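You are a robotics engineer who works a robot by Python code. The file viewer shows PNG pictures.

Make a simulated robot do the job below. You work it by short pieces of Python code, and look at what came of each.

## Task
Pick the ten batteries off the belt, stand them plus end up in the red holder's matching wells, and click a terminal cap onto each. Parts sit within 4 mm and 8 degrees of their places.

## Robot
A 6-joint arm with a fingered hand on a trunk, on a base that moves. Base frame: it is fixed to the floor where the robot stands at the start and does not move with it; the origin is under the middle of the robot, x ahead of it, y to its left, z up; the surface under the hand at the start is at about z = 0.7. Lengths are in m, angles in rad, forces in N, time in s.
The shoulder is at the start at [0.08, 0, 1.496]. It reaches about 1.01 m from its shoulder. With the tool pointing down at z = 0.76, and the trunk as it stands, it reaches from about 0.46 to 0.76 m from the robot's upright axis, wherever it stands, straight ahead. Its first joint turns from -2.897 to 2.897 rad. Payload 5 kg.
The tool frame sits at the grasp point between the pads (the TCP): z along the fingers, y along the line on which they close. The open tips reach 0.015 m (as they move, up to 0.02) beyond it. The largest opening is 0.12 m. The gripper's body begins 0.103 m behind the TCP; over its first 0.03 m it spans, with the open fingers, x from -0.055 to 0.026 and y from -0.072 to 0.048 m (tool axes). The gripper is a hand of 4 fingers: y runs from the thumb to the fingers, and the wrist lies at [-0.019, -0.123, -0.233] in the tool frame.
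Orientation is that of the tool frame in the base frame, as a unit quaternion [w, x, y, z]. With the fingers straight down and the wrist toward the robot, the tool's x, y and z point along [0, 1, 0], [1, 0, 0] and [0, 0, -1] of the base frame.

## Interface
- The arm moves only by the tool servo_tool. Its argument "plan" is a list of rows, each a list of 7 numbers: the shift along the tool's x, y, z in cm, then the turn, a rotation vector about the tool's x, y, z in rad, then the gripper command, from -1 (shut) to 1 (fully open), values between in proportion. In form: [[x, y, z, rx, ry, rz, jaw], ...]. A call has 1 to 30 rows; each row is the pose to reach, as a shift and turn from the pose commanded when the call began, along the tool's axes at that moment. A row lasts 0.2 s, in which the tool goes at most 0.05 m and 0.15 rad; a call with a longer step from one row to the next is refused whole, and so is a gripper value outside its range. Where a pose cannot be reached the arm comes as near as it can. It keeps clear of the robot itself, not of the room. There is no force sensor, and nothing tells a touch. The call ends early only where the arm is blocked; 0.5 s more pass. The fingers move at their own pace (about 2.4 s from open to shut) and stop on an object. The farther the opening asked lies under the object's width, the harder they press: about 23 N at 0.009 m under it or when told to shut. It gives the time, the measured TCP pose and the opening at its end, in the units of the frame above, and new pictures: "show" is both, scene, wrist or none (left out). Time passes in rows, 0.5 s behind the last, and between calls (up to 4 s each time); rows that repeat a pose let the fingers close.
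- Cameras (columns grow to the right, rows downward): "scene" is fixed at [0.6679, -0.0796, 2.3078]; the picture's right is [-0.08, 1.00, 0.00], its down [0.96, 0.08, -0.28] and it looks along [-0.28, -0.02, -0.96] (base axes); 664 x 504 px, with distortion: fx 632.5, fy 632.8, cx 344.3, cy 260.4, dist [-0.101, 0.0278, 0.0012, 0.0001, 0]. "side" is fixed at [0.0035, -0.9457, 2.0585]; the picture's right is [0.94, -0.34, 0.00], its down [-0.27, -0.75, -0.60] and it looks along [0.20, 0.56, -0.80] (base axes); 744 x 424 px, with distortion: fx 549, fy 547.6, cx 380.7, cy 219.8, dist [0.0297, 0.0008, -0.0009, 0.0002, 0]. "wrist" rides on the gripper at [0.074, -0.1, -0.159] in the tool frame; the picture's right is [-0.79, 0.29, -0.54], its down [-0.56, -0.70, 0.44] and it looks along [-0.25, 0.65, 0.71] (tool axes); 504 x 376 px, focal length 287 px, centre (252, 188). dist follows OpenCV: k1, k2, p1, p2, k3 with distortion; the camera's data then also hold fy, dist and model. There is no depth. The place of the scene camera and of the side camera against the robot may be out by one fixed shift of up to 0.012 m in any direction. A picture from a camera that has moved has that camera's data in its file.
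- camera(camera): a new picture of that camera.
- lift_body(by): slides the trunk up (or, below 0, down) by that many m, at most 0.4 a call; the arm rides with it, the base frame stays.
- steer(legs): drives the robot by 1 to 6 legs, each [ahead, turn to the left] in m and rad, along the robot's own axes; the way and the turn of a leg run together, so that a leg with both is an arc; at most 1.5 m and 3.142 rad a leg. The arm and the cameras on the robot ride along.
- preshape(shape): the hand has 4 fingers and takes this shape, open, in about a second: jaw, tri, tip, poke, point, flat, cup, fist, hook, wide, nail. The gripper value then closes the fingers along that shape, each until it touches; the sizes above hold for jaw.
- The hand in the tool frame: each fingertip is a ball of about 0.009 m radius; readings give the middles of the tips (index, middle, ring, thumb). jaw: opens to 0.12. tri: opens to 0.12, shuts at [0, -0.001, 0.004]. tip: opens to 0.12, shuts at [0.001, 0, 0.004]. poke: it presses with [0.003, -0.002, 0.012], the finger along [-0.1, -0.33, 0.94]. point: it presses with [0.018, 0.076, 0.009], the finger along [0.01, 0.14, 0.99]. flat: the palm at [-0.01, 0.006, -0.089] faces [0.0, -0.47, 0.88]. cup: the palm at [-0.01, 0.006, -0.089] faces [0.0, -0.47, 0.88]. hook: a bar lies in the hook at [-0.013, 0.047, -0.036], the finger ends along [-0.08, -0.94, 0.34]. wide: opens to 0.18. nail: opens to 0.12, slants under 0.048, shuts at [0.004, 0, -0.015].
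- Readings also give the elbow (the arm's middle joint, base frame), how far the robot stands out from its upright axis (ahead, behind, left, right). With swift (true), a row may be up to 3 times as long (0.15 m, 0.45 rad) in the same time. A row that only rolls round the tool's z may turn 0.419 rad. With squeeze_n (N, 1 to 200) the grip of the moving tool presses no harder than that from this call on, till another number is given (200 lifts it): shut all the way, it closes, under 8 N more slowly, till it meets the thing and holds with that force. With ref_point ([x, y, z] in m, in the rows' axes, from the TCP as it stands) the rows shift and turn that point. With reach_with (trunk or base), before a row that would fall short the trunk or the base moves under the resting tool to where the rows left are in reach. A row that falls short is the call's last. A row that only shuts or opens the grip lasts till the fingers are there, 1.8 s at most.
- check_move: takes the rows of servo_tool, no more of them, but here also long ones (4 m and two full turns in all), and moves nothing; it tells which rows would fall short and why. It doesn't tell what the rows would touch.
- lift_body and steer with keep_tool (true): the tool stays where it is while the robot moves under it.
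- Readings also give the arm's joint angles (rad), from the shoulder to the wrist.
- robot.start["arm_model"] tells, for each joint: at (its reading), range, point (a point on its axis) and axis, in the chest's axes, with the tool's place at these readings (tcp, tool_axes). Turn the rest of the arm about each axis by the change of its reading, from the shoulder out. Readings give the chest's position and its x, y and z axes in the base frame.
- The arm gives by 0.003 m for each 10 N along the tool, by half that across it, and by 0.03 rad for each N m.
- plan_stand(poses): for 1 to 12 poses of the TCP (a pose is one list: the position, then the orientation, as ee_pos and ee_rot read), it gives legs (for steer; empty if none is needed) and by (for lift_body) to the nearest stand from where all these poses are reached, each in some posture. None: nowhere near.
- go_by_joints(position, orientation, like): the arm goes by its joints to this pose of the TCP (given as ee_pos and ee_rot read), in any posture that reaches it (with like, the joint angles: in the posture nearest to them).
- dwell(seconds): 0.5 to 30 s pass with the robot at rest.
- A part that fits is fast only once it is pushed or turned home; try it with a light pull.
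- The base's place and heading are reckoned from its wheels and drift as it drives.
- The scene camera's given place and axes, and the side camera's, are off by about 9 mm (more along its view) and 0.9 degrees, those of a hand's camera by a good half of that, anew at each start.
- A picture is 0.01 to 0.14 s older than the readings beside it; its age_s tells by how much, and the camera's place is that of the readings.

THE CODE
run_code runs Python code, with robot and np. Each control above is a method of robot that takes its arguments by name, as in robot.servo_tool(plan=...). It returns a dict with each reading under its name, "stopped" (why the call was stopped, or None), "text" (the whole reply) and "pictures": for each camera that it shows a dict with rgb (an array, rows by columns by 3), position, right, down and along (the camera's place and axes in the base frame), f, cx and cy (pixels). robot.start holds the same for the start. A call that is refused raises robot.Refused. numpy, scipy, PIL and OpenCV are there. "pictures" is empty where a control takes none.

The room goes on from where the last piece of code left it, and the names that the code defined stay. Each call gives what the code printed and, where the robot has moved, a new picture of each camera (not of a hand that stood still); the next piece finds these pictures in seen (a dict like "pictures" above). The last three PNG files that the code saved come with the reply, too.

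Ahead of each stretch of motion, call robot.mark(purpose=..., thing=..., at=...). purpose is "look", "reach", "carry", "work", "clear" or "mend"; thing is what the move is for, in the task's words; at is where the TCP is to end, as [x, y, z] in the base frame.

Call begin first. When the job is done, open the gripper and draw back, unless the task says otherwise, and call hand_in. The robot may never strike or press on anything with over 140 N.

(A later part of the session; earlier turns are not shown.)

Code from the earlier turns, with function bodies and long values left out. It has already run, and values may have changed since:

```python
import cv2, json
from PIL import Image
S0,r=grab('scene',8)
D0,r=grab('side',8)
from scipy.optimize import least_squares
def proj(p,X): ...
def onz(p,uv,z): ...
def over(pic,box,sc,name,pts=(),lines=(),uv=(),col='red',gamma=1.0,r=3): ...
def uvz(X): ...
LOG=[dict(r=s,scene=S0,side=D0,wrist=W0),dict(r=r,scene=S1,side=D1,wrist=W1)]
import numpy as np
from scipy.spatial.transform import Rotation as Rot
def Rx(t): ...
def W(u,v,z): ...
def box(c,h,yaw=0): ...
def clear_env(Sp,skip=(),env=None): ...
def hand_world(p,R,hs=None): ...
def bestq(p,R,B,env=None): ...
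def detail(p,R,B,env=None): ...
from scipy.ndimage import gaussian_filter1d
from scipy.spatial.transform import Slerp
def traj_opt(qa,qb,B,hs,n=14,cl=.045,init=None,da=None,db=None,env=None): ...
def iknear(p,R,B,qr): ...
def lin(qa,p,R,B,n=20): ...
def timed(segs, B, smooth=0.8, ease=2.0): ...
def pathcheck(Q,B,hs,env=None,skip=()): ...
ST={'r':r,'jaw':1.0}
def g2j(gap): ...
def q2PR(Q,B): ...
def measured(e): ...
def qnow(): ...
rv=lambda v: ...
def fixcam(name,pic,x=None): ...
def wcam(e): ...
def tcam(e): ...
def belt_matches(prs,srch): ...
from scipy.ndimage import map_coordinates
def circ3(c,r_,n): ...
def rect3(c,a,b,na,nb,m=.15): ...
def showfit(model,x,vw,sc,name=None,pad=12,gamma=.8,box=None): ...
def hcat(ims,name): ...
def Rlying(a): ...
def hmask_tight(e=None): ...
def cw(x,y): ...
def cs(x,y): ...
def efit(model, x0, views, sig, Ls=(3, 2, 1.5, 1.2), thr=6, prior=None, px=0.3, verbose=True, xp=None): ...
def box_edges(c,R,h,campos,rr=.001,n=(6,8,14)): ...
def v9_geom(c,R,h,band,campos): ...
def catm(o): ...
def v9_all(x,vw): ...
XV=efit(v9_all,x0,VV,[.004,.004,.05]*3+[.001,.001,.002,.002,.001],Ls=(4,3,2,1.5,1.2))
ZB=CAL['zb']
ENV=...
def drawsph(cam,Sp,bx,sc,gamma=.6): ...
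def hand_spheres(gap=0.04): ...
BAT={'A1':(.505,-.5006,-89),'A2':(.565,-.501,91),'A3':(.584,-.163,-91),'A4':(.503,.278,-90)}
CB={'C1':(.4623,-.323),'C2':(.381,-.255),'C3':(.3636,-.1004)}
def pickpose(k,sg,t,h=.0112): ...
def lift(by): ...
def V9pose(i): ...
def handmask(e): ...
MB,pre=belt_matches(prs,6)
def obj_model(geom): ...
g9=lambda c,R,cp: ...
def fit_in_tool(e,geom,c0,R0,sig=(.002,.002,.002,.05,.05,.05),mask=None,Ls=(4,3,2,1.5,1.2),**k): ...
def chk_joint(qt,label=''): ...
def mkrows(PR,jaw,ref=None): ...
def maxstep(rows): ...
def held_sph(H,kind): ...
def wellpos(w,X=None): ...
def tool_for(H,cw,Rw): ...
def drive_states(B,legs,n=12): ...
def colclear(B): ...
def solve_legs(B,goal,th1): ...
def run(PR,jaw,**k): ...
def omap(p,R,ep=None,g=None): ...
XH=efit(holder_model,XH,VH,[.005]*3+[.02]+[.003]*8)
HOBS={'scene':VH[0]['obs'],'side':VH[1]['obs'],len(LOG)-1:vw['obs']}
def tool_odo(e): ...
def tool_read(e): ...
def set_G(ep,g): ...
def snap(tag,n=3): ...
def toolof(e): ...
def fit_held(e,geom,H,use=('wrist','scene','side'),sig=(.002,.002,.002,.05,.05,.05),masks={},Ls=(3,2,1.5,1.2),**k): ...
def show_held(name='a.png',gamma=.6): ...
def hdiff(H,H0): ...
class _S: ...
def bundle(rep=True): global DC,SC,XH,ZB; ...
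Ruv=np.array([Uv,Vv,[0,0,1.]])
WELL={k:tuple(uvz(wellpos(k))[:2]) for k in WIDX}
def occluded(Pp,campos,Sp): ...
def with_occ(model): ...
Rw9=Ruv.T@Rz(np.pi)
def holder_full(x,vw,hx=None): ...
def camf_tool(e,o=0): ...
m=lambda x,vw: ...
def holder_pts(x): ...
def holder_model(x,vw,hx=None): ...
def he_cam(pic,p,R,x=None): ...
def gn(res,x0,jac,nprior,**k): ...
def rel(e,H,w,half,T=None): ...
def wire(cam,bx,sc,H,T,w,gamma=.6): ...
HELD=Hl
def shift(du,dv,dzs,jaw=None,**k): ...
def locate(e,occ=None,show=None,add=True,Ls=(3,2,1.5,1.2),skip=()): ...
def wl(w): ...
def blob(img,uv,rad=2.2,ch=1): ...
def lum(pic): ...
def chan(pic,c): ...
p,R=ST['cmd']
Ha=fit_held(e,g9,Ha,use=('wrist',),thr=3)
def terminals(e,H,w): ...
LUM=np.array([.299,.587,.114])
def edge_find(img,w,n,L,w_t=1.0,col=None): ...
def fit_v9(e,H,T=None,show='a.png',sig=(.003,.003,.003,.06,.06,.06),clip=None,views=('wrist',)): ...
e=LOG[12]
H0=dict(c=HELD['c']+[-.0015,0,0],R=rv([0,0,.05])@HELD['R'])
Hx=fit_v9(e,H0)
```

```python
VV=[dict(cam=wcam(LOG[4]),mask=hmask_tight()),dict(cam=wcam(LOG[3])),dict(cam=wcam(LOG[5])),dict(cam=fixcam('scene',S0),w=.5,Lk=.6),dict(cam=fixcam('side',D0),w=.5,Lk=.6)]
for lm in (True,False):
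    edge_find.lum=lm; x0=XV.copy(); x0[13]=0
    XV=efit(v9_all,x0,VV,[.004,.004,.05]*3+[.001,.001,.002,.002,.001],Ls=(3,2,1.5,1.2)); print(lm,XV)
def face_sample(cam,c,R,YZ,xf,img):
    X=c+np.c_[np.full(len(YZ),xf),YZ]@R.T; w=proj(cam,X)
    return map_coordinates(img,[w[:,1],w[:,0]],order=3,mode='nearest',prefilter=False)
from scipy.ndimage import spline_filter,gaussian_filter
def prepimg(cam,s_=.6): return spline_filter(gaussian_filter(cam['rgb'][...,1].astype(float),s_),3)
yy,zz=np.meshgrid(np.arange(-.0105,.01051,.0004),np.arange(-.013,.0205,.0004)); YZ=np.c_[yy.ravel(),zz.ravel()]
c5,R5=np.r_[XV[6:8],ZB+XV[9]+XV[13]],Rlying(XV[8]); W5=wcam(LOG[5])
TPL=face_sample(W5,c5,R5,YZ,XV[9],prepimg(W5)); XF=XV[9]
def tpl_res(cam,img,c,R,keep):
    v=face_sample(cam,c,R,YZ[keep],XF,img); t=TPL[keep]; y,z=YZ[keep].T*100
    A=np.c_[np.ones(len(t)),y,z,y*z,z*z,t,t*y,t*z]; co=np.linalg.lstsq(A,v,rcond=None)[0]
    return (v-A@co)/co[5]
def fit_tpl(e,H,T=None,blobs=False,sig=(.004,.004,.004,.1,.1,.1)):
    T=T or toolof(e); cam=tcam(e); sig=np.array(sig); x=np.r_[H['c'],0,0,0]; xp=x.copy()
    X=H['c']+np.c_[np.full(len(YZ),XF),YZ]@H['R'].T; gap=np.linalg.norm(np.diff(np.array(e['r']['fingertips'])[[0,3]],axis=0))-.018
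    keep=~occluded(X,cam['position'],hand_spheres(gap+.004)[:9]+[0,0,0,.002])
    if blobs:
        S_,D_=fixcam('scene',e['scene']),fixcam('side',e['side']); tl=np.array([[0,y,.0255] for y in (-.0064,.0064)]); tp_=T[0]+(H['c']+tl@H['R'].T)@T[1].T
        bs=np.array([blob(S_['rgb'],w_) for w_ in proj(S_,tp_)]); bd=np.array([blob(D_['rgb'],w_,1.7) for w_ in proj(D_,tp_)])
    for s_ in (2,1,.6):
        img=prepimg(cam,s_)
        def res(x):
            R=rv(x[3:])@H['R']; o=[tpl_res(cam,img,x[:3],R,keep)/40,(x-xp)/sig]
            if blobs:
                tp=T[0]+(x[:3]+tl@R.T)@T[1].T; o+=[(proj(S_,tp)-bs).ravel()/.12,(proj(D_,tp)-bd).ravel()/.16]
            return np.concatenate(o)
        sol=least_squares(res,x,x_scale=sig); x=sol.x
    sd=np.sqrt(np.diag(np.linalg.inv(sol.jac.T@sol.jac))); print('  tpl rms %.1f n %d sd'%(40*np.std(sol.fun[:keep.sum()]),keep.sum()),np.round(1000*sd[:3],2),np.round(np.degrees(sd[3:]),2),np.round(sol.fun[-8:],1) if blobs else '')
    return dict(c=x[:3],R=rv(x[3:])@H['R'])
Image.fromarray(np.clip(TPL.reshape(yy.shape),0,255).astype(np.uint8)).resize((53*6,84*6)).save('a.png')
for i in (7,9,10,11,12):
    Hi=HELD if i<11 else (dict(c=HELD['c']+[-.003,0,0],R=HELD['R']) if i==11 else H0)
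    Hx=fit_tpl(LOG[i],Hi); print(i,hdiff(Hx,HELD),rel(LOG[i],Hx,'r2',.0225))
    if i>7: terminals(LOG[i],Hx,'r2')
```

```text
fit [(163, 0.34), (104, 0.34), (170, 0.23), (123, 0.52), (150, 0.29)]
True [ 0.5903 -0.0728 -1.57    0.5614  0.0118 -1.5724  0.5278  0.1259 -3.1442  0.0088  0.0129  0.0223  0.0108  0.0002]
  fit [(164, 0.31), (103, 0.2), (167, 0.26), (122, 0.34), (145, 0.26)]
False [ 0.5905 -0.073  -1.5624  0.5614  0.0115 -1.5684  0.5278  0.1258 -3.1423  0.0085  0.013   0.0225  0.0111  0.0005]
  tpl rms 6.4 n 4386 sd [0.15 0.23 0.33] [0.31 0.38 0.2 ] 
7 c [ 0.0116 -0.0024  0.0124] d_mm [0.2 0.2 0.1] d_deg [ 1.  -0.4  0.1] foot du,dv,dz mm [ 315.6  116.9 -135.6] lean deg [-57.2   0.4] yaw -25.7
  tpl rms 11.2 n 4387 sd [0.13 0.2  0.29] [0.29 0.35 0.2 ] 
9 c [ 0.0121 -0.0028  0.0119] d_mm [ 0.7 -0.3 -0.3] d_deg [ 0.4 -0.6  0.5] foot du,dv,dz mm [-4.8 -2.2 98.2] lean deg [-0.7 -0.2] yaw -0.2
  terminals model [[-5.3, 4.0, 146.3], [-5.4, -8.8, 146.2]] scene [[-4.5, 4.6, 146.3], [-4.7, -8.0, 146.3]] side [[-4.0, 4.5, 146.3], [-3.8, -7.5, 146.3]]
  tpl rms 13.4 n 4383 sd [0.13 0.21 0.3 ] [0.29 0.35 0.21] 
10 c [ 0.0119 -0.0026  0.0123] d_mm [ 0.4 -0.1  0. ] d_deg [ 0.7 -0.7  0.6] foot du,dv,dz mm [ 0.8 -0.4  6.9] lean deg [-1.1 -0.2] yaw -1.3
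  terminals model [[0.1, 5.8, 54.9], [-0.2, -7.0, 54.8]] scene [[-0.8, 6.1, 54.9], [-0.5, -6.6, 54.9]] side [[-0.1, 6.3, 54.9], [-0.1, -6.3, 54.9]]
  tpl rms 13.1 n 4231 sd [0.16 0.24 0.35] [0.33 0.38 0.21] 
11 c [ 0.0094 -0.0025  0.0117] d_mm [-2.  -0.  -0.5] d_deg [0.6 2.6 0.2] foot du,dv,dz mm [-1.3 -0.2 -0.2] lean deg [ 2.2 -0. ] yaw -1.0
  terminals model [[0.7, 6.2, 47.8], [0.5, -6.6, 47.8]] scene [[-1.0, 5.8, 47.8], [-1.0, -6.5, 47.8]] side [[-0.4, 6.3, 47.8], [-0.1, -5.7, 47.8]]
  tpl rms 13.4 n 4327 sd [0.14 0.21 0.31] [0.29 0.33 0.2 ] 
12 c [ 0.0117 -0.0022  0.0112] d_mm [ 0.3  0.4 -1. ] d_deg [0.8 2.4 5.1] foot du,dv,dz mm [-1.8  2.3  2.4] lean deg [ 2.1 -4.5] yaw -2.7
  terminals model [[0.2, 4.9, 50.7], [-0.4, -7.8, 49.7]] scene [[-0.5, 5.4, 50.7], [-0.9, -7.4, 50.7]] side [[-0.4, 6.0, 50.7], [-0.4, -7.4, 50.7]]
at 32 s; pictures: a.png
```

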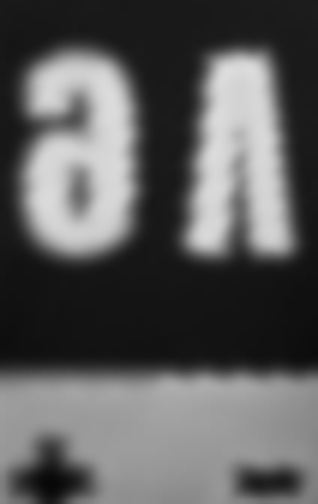

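```python
locate(LOG[10],add=False)
Hx10=fit_tpl(LOG[10],HELD,blobs=True); print(hdiff(Hx10,HELD),rel(LOG[10],Hx10,'r2',.0225))
e=LOG[12]; Hx=fit_tpl(e,Hx,blobs=True); print(hdiff(Hx,HELD),rel(e,Hx,'r2',.0225))
def aim(e,H,cw,Rw):
    # commanded pose that brings the held thing to (cw,Rw), keeping the offset now seen between tool and command
    T=toolof(e); pt,Rt=tool_for(H,cw,Rw); pc,Rc=e['cmd']
    return pt+(pc-T[0]),Rt@T[1].T@Rc
def glide(p,R,n,jaw=None,via=None,**k):
    p0,R0=ST['cmd']; sl=Slerp([0,1],Rot.from_matrix([R0,R])); ts=np.linspace(0,1,n+1)[1:]
    return [(p0*(1-t)+p*t+(0 if via is None else np.sin(np.pi*t)*np.array(via)),sl(t).as_matrix()) for t in ts]
HELD=Hx
pt,Rt=aim(e,HELD,wellpos('r2')+[0,0,.0225+.0025],Rw9); print(detail(pt,Rt,ST['base']),clear_env(hand_world(pt-[0,0,.0215],Rt,hand_spheres(.034))))
run(glide(pt,Rt,3),-1); e=snap('r2 hover3',6); locate(e)
Hx=fit_tpl(e,HELD); print(hdiff(Hx,HELD),rel(e,Hx,'r2',.0225)); terminals(e,Hx,'r2')
Hx=fit_tpl(e,HELD,blobs=True); print(hdiff(Hx,HELD),rel(e,Hx,'r2',.0225))
hcat([over(chan(fixcam('scene',e['scene']),2),(399,238,423,262),22,None,lines=[wl('r2')],gamma=.6),over(chan(fixcam('side',e['side']),0),(330,147,354,171),22,None,lines=[wl('r2')],gamma=.6),over(wcam(e),(185,210,240,280),8,None,lines=[wl('r2')],gamma=.5)],'a.png')
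```

```text
locate n 292 corr mm [ 1.   0.3 -0.5] [-0.3  1.3 -1.8] sd [0.11 0.08 0.05] tool-cmd [ 1.2 -0.5 -0.6]
  tpl rms 13.4 n 4383 sd [0.09 0.1  0.14] [0.24 0.3  0.15] [-1.5  2.1 -1.7  0.3  0.1  0.6 -0.5  1.2]
c [ 0.0118 -0.0026  0.0122] d_mm [ 0.4 -0.1  0. ] d_deg [ 0.6 -1.1  0.6] foot du,dv,dz mm [ 1.  -0.4  6.9] lean deg [-1.5 -0.3] yaw -1.1
  tpl rms 13.7 n 4381 sd [0.09 0.1  0.14] [0.23 0.29 0.15] [-2.   1.2 -2.2  1.7  1.3  1.5 -0.3  2.1]
c [ 0.0116 -0.0021  0.0112] d_mm [ 0.2  0.4 -1. ] d_deg [0.8 1.8 5.2] foot du,dv,dz mm [-1.5  2.3  2.5] lean deg [ 1.4 -4.5] yaw -2.8
sc 1.41 z 1.51 q [-1.8  -0.43  0.    1.97 -1.25 -1.13  0.01] env 0.056 cbox/7 col 0.048 (0.004589787942961674, 'holder', 9)
t 32.7 stop None pos [0.2332 0.0603 0.9695] gap 0.0185 q [-1.8  -0.43  0.    1.97 -1.25 -1.13  0.01] chest [-0.0494 -0.2274  1.5079] tips [[0.0007, 0.0171, 0.0052], [0.0018, -0.0226, 0.0039]]
 err mm [-2.5 -0.2 -0.6] deg [-0.07  0.19  0.05]
  locate n 290 corr mm [1.5 0.1 0.1] [ 4.4  0.7 -4.9] sd [0.11 0.08 0.05] tool-cmd [-0.7 -0.9 -0.4]
  tpl rms 11.3 n 4382 sd [0.13 0.2  0.29] [0.28 0.3  0.18] 
c [ 0.0118 -0.0017  0.0113] d_mm [0.2 0.4 0.1] d_deg [0.2 0.3 0.9] foot du,dv,dz mm [-0.4  0.3  2.4] lean deg [ 0.5 -1.1] yaw -0.9
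  terminals model [[0.1, 5.8, 50.5], [-0.1, -7.0, 50.3]] scene [[-0.2, 5.8, 50.5], [-0.3, -6.7, 50.5]] side [[-0.3, 6.7, 50.5], [-0.1, -6.1, 50.5]]
  tpl rms 11.3 n 4382 sd [0.09 0.1  0.14] [0.23 0.27 0.14] [-0.   0.8 -1.4  0.4  1.   1.2  0.3  1.9]
c [ 0.0117 -0.0017  0.0113] d_mm [0.1 0.4 0.1] d_deg [0.1 0.1 0.9] foot du,dv,dz mm [-0.3  0.4  2.4] lean deg [ 0.3 -1.1] yaw -0.8
at 33 s; pictures: scene, wrist, side, a.png
```

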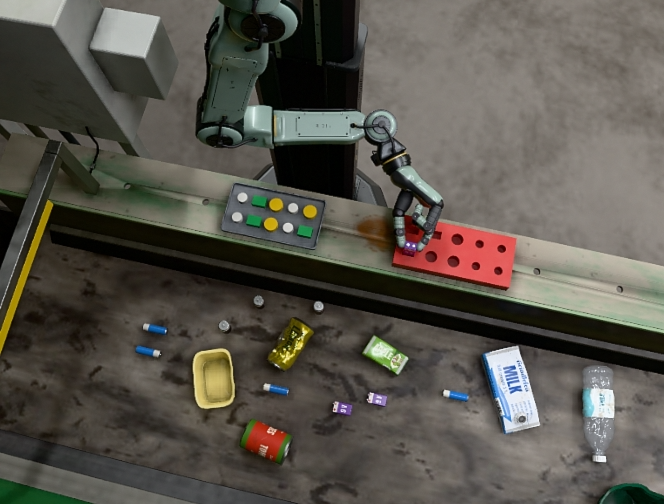

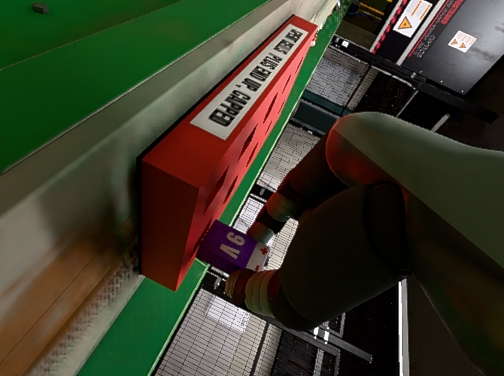

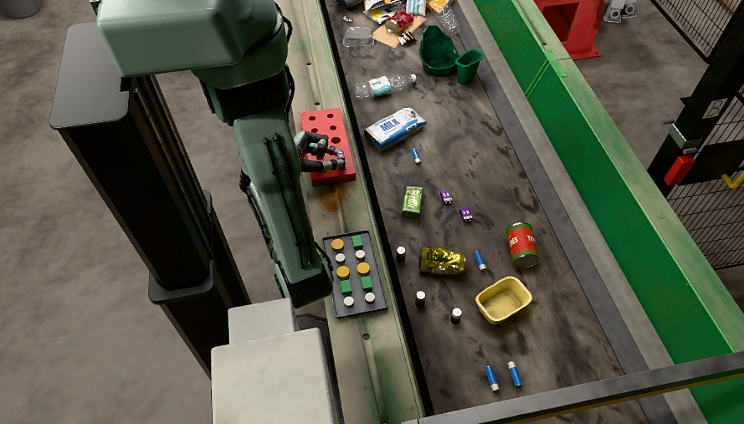

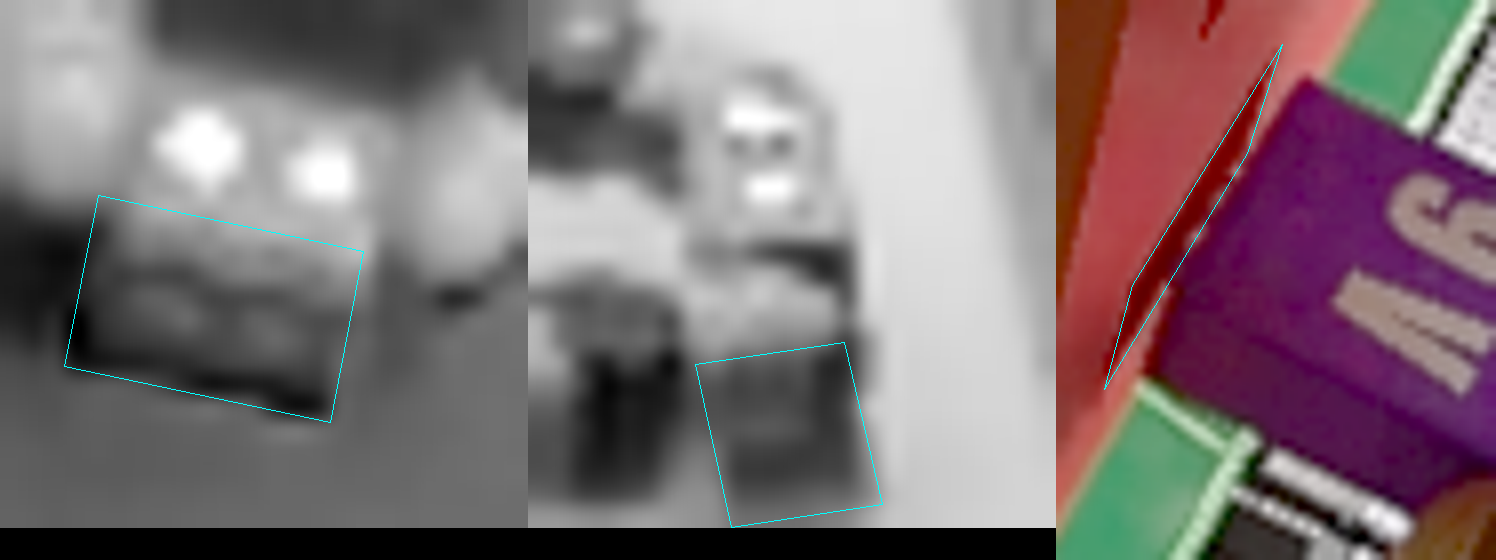

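```python
def cmdof(e): return omap(*e['cmd_o'],ep=e['epoch'])
def aim(e,H,cw,Rw):
    T=toolof(e); pt,Rt=tool_for(H,cw,Rw); pc,Rc=cmdof(e)
    return pt+(pc-T[0]),Rt@T[1].T@Rc
HELD=Hx
robot.mark(purpose='carry',thing='9 V battery',at=list(map(float,ST['cmd'][0]+[0,0,-.021])))
pt,Rt=aim(e,HELD,wellpos('r2')+[0,0,.0225],Rw9)
run([(pt+[0,0,z],Rt) for z in (.002,.0008,-.001,-.003)],-1); e=snap('r2 in',4); locate(e,add=False)
Hx=fit_tpl(e,HELD,blobs=True); print(hdiff(Hx,HELD),rel(e,Hx,'r2',.0225))
over(wcam(e),(170,200,290,300),8,'a.png',lines=[wl('r2')],gamma=.5)
```

```text
t 33.9 stop None pos [0.2344 0.0615 0.9645] gap 0.0184 q [-1.8  -0.43  0.    1.96 -1.25 -1.12  0.  ] chest [-0.0491 -0.2276  1.5075] tips [[0.0013, 0.0161, 0.0043], [0.0007, -0.0247, 0.0035]]
 err mm [-1.4  0.7 -0.1] deg [-0.01  0.13 -0.39]
  locate n 286 corr mm [ 0.2 -0.3 -0.5] [ 0.4  2.3 -0.8] sd [0.11 0.09 0.05] tool-cmd [-0.5 -0.6 -0.4]
  tpl rms 13.0 n 4421 sd [0.09 0.1  0.13] [0.22 0.27 0.14] [-1.5  1.4 -1.6  0.5  0.9 -0.3  0.6  1.2]
c [ 0.0112 -0.0018  0.0118] d_mm [-0.5 -0.1  0.4] d_deg [-0.1 -0.6 -1.2] foot du,dv,dz mm [ 1.  -0.3 -2.6] lean deg [-0.5  1.2] yaw 0.5
at 34 s; pictures: scene, wrist, side, a.png
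```

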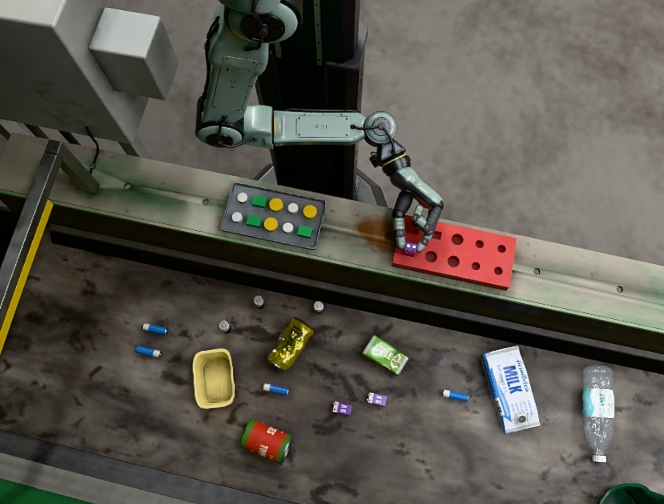

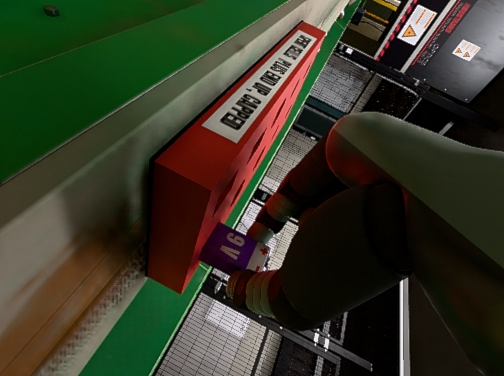

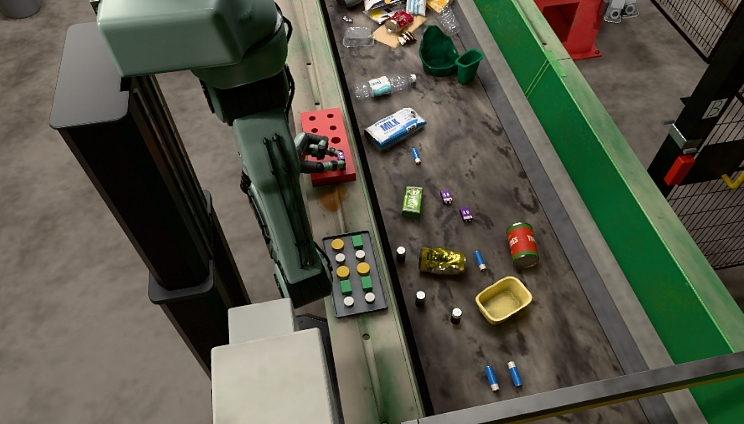

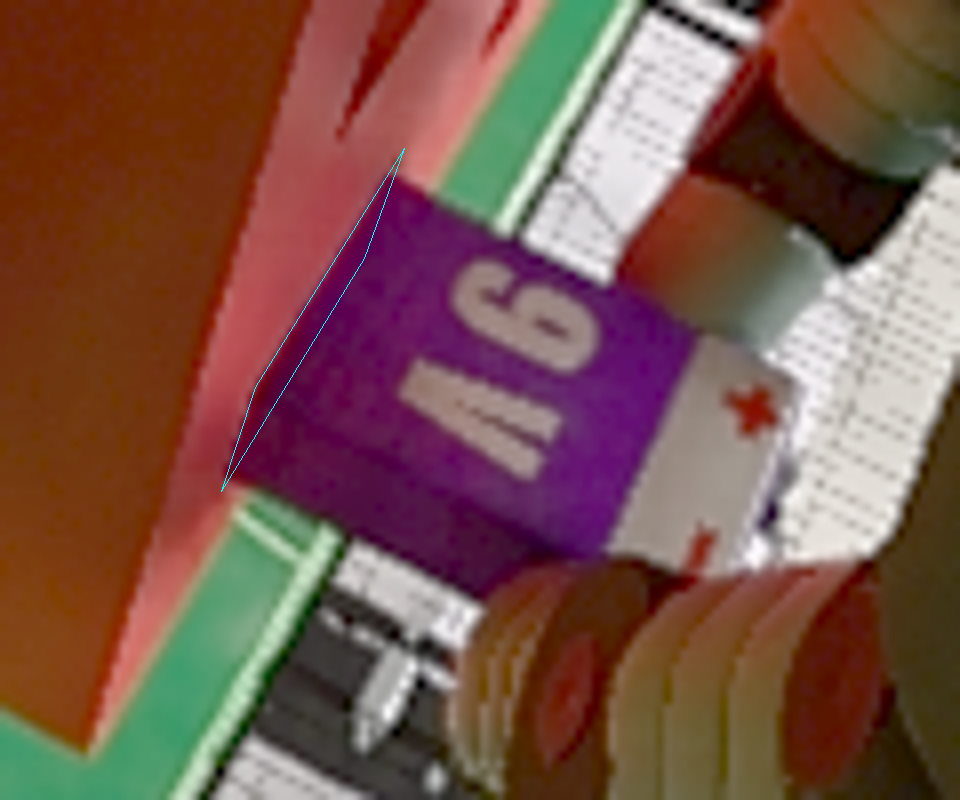

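```python
shift(-.0004,0,[-.003,-.008,-.013,-.0165]); e=snap('r2 down',3); locate(e,add=False)
Hx=fit_tpl(e,Hx,blobs=True,sig=(.002,.002,.002,.03,.03,.03)); print(hdiff(Hx,HELD),rel(e,Hx,'r2',.0225)); terminals(e,HELD,'r2')
over(wcam(e),(170,190,320,320),7,'a.png',lines=[wl('r2')],gamma=.5)
```

```text
t 35.0 stop None pos [0.2345 0.0602 0.9471] gap 0.0184 q [-1.8  -0.42  0.    1.9  -1.27 -1.1   0.05] chest [-0.0491 -0.2276  1.5075] tips [[0.0013, 0.0161, 0.0043], [0.0007, -0.0247, 0.0035]]
 err mm [-0.9 -0.7 -1. ] deg [-0.01  0.13 -0.39]
  locate n 301 corr mm [-0.5 -0.5  0.2] [ 2.1  0.3 -0. ] sd [0.11 0.09 0.04] tool-cmd [-0.9 -1.   0. ]
  tpl rms 36.1 n 4412 sd [0.07 0.08 0.11] [0.18 0.2  0.1 ] [-1.9  1.6 -1.2  0.4  1.9  0.5 -0.4  1.4]
c [ 0.0111 -0.0017  0.0121] d_mm [-0.6 -0.   0.7] d_deg [ 0.2 -0.5 -1. ] foot du,dv,dz mm [  0.5  -0.5 -18.7] lean deg [-0.5  1. ] yaw 0.0
  terminals model [[-0.6, 6.3, 28.9], [-0.6, -6.5, 28.9]] scene [[-0.5, 7.2, 28.9], [-0.2, -5.7, 28.9]] side [[-0.6, 7.5, 28.9], [0.3, -5.0, 28.9]]
at 35 s; pictures: scene, wrist, side, a.png
```

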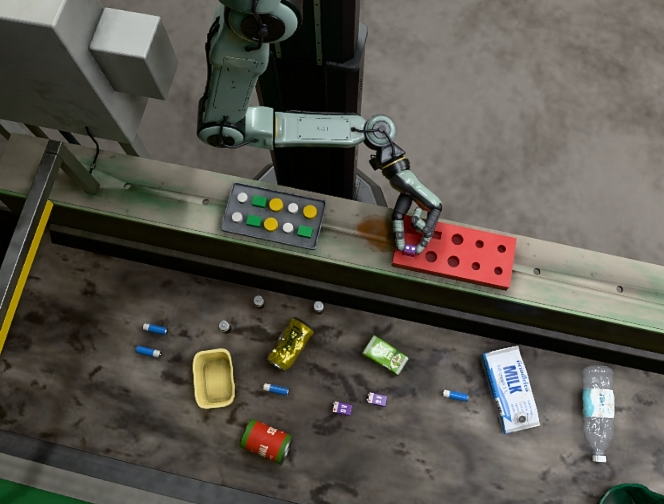

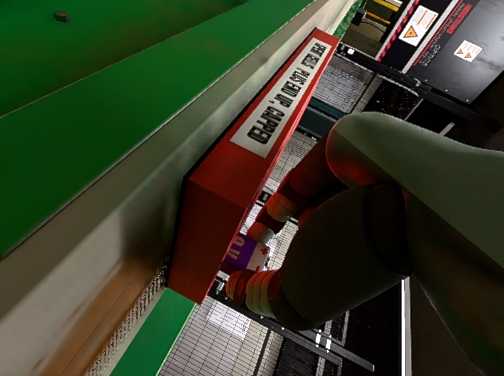

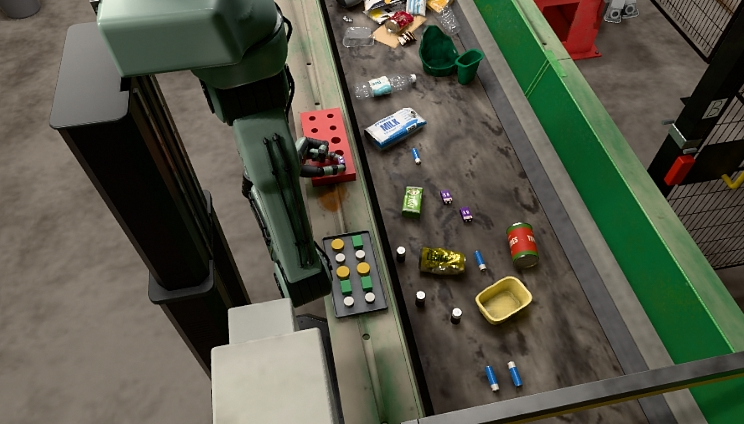

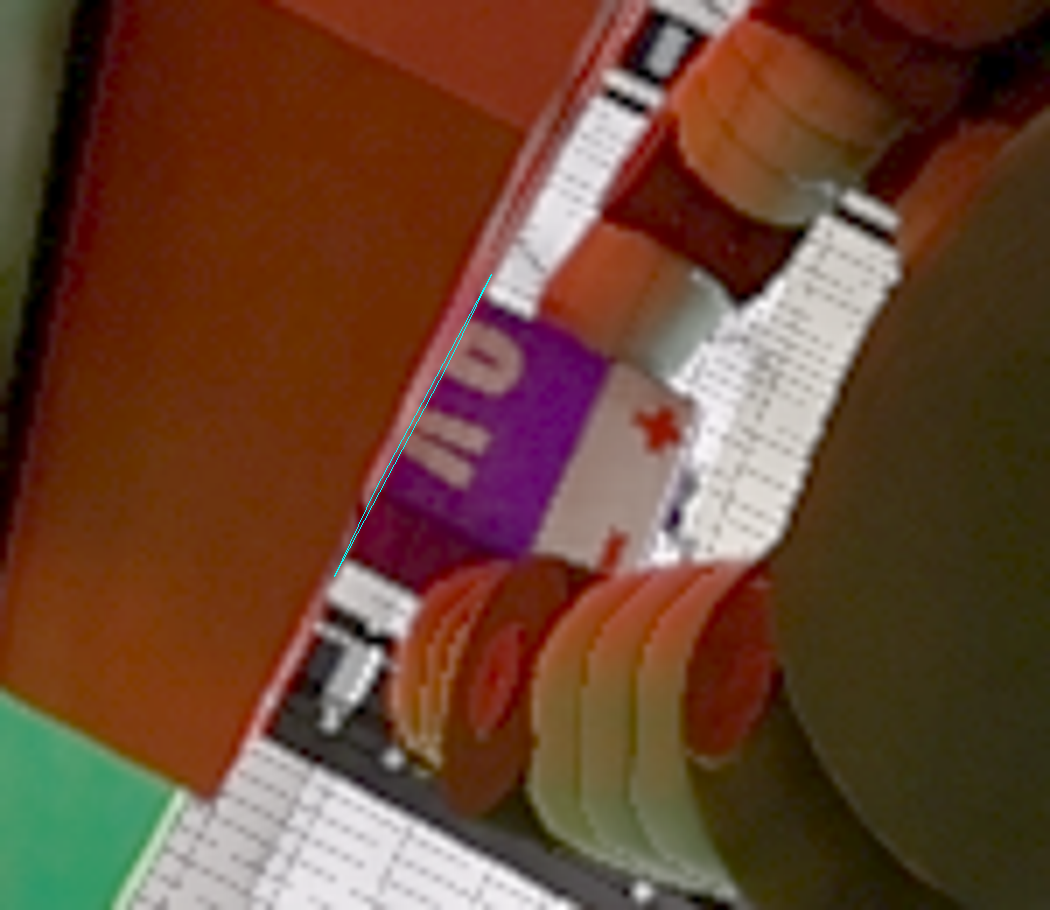

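```python
def setbat():
    for i,k in enumerate(('V1','V2')):
        u,v,_=uvz(np.r_[XV[3*i:3*i+2],0]); BAT[k]=(u,v,np.degrees(XV[3*i+2]))
setbat()
def placed(w,top):
    u,v=WELL[w]; h={'r':(.009,.0135),'c':(.0115,.0115),'a':(.008,.008)}[w[0]]
    ENV['in_'+w]=box([u,v,(top+.91)/2],[h[0],h[1],(top-.91)/2])
for k,(u,v,a) in BAT.items():
    if k!='V3': ENV[k]=box([u,v,.709],[.033 if k[0]=='A' else .024,.009 if k[0]=='A' else .013,.009],np.radians(a))
for k,(u,v) in CB.items(): ENV[k]=box([u,v,.725],[.012,.012,.026])
def envx(*ks): return {k:v for k,v in ENV.items() if k not in ks}
def transfer(target,hs,up0=.04,up1=.05,qhint=None,env=None,v_end=.014,v0=.018,cl=.04,init=None,d0=None,d1=None):
    B=ST['base']; qa=qnow(); p0,R0=ST['cmd']; p1,R1=target
    q1=bestq(p1,R1,B)[1] if qhint is None else iknear(p1,R1,B,np.array(qhint))
    Q0=lin(qa,p0+(np.array([0,0,up0]) if d0 is None else d0),R0,B,10); Q2=lin(q1,p1+(np.array([0,0,up1]) if d1 is None else d1),R1,B,10)[::-1]
    Q1,c=traj_opt(Q0[-1],Q2[0],B,hs,cl=cl,env=env,init=init)
    Qa=timed([(Q0,v0),(Q1,.04),(Q2,v_end)],B); print('  q goal',np.round(q1,2),'cost %.2f'%c,pathcheck(Qa,B,hs,env=env,skip=('belt',)))
    print('  mid-path',pathcheck(Q1,B,hs,env=env))
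    return q2PR(Qa,B)
placed('r2',.958)
pg,Rg=pickpose('V1',1,30,.0125); print(detail(pg,Rg,ST['base'],envx('V1')))
PR=transfer((pg,Rg),hand_spheres(.038),env=envx('V1'))
print([np.round(uvz(p),2).tolist() for p,R in PR[::2]])
```

```text
sc 1.11 z 1.51 q [-0.22  0.31  0.    0.67  0.92 -0.33 -0.39] env 0.063 tray/11 col 0.102
  q goal [-0.22  0.31  0.    0.67  0.92 -0.33 -0.39] cost 0.28 rows 27 arm (0.056, 'cbox', 7, 1) hand (0.001, 'in_r2', 0, 0) col 0.028 jm 0.51 q4min 0.67 |q6|min 0.33
  mid-path rows 80 arm (0.053, 'cbox', 7, 0) hand (0.021, 'in_r2', 9, 0) col 0.028 jm 0.50 q4min 1.02 |q6|min 0.51
[[0.23, 0.08, 0.95], [0.23, 0.08, 0.98], [0.27, 0.08, 0.99], [0.32, 0.08, 0.98], [0.36, 0.08, 0.96], [0.4, 0.07, 0.93], [0.44, 0.06, 0.9], [0.48, 0.05, 0.87], [0.51, 0.04, 0.84], [0.55, 0.02, 0.81], [0.58, 0.0, 0.78], [0.59, -0.01, 0.76], [0.6, -0.01, 0.73], [0.6, -0.01, 0.72]]
at 35 s; pictures: none, as the robot has not moved
```

```python
def release(gap,thing,up=.035,d=None):
    p,R=ST['cmd']; d=np.array([0,0,up]) if d is None else np.array(d)
    robot.mark(purpose='clear',thing=thing,at=list(map(float,p+d)))
    run([(p,R)]+[(p+d*t,R) for t in (.15,.55,1)],g2j(gap))
release(.038,'9 V battery'); e=snap('r2 done')
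robot.mark(purpose='reach',thing='9 V battery',at=list(map(float,pg)))
PR=transfer((pg,Rg),hand_spheres(.038),up0=.008,env=envx('V1'),v0=.03)
run(PR,g2j(.038)); e2=snap('V1 at')
hcat([over(e['scene'],(390,225,440,275),12,None,gamma=.7),over(e['wrist'],(130,180,300,330),4,None,gamma=.6)],'a.png')
e=e2; p,R=toolof(e); c,Ro=V9pose(0); Hp=dict(c=R.T@(c-p),R=R.T@Ro)
Hx=fit_tpl(e,Hp); print(hdiff(Hx,Hp)); print('tips in battery frame',(np.array(e['r']['fingertips'])[[0,3]]-Hx['c'])@Hx['R'])
```

```text
t 37.3 stop None pos [0.2326 0.0607 0.9818] gap 0.0408 q [-1.8  -0.43  0.    2.01 -1.22 -1.14 -0.05] chest [-0.0491 -0.2276  1.5075] tips [[0.0002, 0.0294, 0.0049], [0.0006, -0.03, 0.0031]]
 err mm [-2.8 -0.1 -1.3] deg [-0.01  0.22 -0.4 ]
  q goal [-0.22  0.31  0.    0.67  0.92 -0.33 -0.39] cost 0.28 rows 25 arm (0.056, 'cbox', 7, 0) hand (0.019, 'in_r2', 9, 0) col 0.028 jm 0.50 q4min 0.67 |q6|min 0.33
  mid-path rows 80 arm (0.053, 'cbox', 7, 0) hand (0.023, 'in_r2', 9, 0) col 0.028 jm 0.50 q4min 1.02 |q6|min 0.51
t 42.6 stop None pos [ 0.5864 -0.0829  0.7186] gap 0.0408 q [-0.22  0.3   0.    0.67  0.93 -0.33 -0.4 ] chest [-0.0492 -0.2277  1.5075] tips [[0.0002, 0.0294, 0.0049], [0.0006, -0.03, 0.0031]]
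 err mm [-3.  -3.6  3.2] deg [-0.03 -0.26  0.07]
  tpl rms 5.3 n 4452 sd [0.13 0.24 0.35] [0.3  0.33 0.22] 
c [0.011  0.0008 0.0162] d_mm [-1.  -1.3 -1.5] d_deg [-0.5  0.4  0.2]
tips in battery frame [[ 0.0045 -0.0287  0.0147]
 [ 0.0063  0.0307  0.0158]]
at 43 s; pictures: scene, wrist, side, a.png
```

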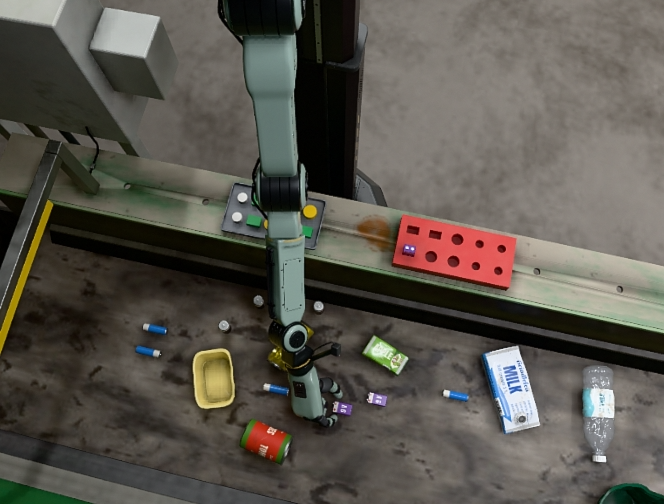

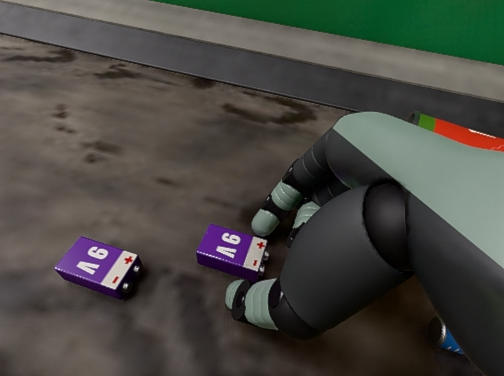

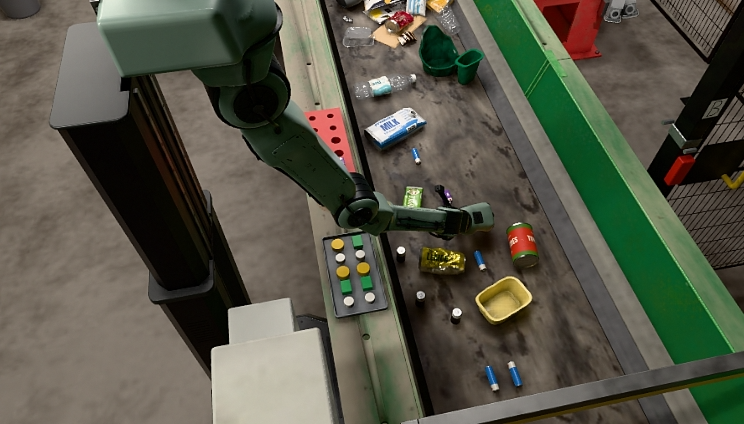

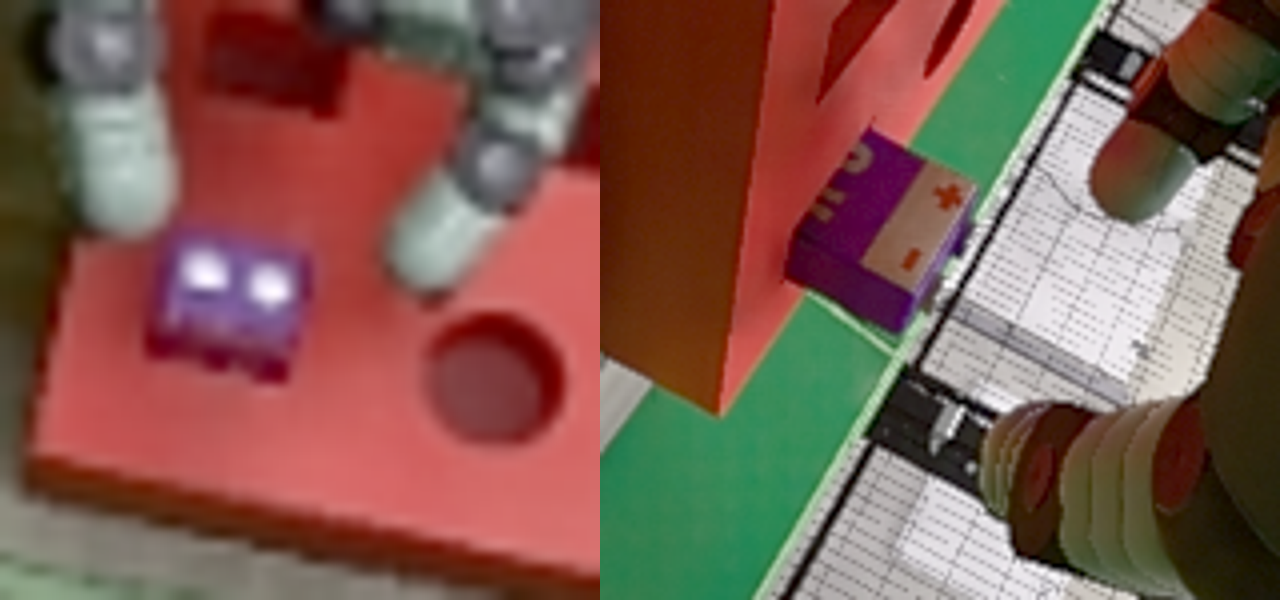

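```python
def add_belt(e,ref=('scene',),srch=6):
    m,_=belt_matches([(k,e['i']) for k in ref],srch); MB.update(m)
e['contact']=True
add_belt(e,('scene',3,4)); HOBS.pop(12,None)
bundle()
for i in (10,12,13,e['i']):
    E=LOG[i]; print(i,'tool-cmd uvz',np.round(1000*Ruv@(toolof(E)[0]-cmdof(E)[0]),1),np.round(np.degrees(Rot.from_matrix(toolof(E)[1]@cmdof(E)[1].T).as_rotvec()),2),'read-cmd',np.round(1000*(np.array(measured(E))-E['cmd_o'][0]),1).tolist())
T=toolof(e); print('tips z',(T[0]+np.array(e['r']['fingertips'])@T[1].T)[:,2]-ZB)
Hx=fit_tpl(e,Hx); print('tips in battery frame',(np.array(e['r']['fingertips'])[[0,3]]-Hx['c'])@Hx['R'],T[0]+T[1]@Hx['c'],V9pose(0)[0])
```

```text
scene 17 40 shift mm [ 0.5514 -0.446 ] sd [0.4137 0.72  ]
3 17 38 shift mm [ 0.3729 -0.5292] sd [0.3822 0.5374]
4 17 33 shift mm [ 0.2173 -0.7487] sd [0.3389 0.4661]
('scene', 'side') 0.18; ('scene', 1) 0.13; ('scene', 3) 0.17; ('scene', 4) 0.22; (3, 4) 0.15; (1, 3) 0.18; (1, 4) 0.26; ('side', 3) 0.17; ('side', 4) 0.25; ('scene', 5) 0.35; (4, 5) 0.26; (3, 5) 0.28; ('scene', 17) 0.21; (3, 17) 0.17; (4, 17) 0.11; H scene 0.09; H side 0.1; H 9 0.11; H 10 0.11; H 13 0.17; 
he [ 0.0038 -0.0004 -0.0016 -0.0076  0.0062  0.0047] sd [0.0005 0.0006 0.0009 0.0007 0.0006 0.0007] zb 0.6998
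XH [ 0.2294  0.156   0.9299 -0.1355  0.0539  0.052   0.0134  0.0093  0.0094  0.014   0.0602  0.135 ] G {0: array([0., 0., 0., 0.]), 1: array([ 0.0006, -0.005 , -0.0065, -0.0002])}
tool corr {1: [0.3, 0.1, 0.1, 0.1, -0.4, -0.3], 3: [0.1, -0.5, -0.3, -1.4, 0.1, -1.0], 4: [-0.2, 0.2, 0.1, 0.8, -0.3, 2.6], 5: [-0.2, 0.2, 0.9, -1.8, -0.4, -0.5], 9: [-1.9, -0.2, 0.3, -0.6, -1.5, 2.7], 10: [0.1, 0.1, -0.5, -1.1, 1.0, -0.8], 13: [0.6, -0.2, 0.1, 3.6, 0.9, -3.6], 17: [0.2, 0.4, -0.6, -1.1, 0.4, 0.3]}
10 tool-cmd uvz [-0.5 -0.5 -0.5] [-0.17 -0.07  0.08] read-cmd [[-2.4, -0.9, 0.1], [-0.1, -1.2, -0.2]]
12 tool-cmd uvz [-1.1 -0.4  0.2] [-0.17 -0.02  0.14] read-cmd [[-2.3, 0.0, -0.5], [-1.9, -1.0, 1.4]]
13 tool-cmd uvz [-1.7 -1.1 -0.4] [ 0.13  0.21 -0.24] read-cmd [[-2.5, -0.2, -0.6], [-2.4, -0.8, -0.5]]
17 tool-cmd uvz [-2.  -2.8  2.2] [-0.04 -0.26  0.07] read-cmd [[-3.0, -3.7, 3.2], [-2.2, -2.3, 2.2]]
tips z [0.0136 0.0601 0.0577 0.0151]
  tpl rms 5.3 n 4452 sd [0.13 0.24 0.35] [0.3  0.33 0.22] 
tips in battery frame [[ 0.0047 -0.029   0.0149]
 [ 0.0065  0.0304  0.0161]] [ 0.59   -0.0729  0.7086] [ 0.5905 -0.073   0.7089]
at 43 s; pictures: none, as the robot has not moved
```

```python
shift(.0005,.0012,[-.0015,-.0025]); e=snap('V1 at2'); e['contact']=True
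Hx=fit_tpl(e,Hx); print('tips in battery frame',(np.array(e['r']['fingertips'])[[0,3]]-Hx['c'])@Hx['R'],'TCP',-Hx['c']@Hx['R'])
print(np.round(1000*(np.array(measured(e))-e['cmd_o'][0]),1).tolist())
over(wcam(e),(185,170,335,335),7,'a.png',gamma=.6)
```

```text
t 43.5 stop None pos [ 0.5886 -0.0798  0.7154] gap 0.0411 q [-0.22  0.32  0.    0.64  0.95 -0.33 -0.43] chest [-0.0502 -0.2283  1.5067] tips [[0.0002, 0.0294, 0.0049], [0.0, -0.0301, 0.0043]]
 err mm [-1.4 -1.7  2.5] deg [-0.11  0.16  0.1 ]
  tpl rms 5.8 n 4452 sd [0.13 0.23 0.34] [0.3  0.33 0.21] 
tips in battery frame [[ 0.0034 -0.0304  0.0142]
 [ 0.0038  0.0291  0.0154]] TCP [ 0.0076 -0.001   0.0171]
[[-1.4, -1.7, 2.5], [-1.8, -2.2, 2.8]]
at 43 s; pictures: scene, wrist, side, a.png
```

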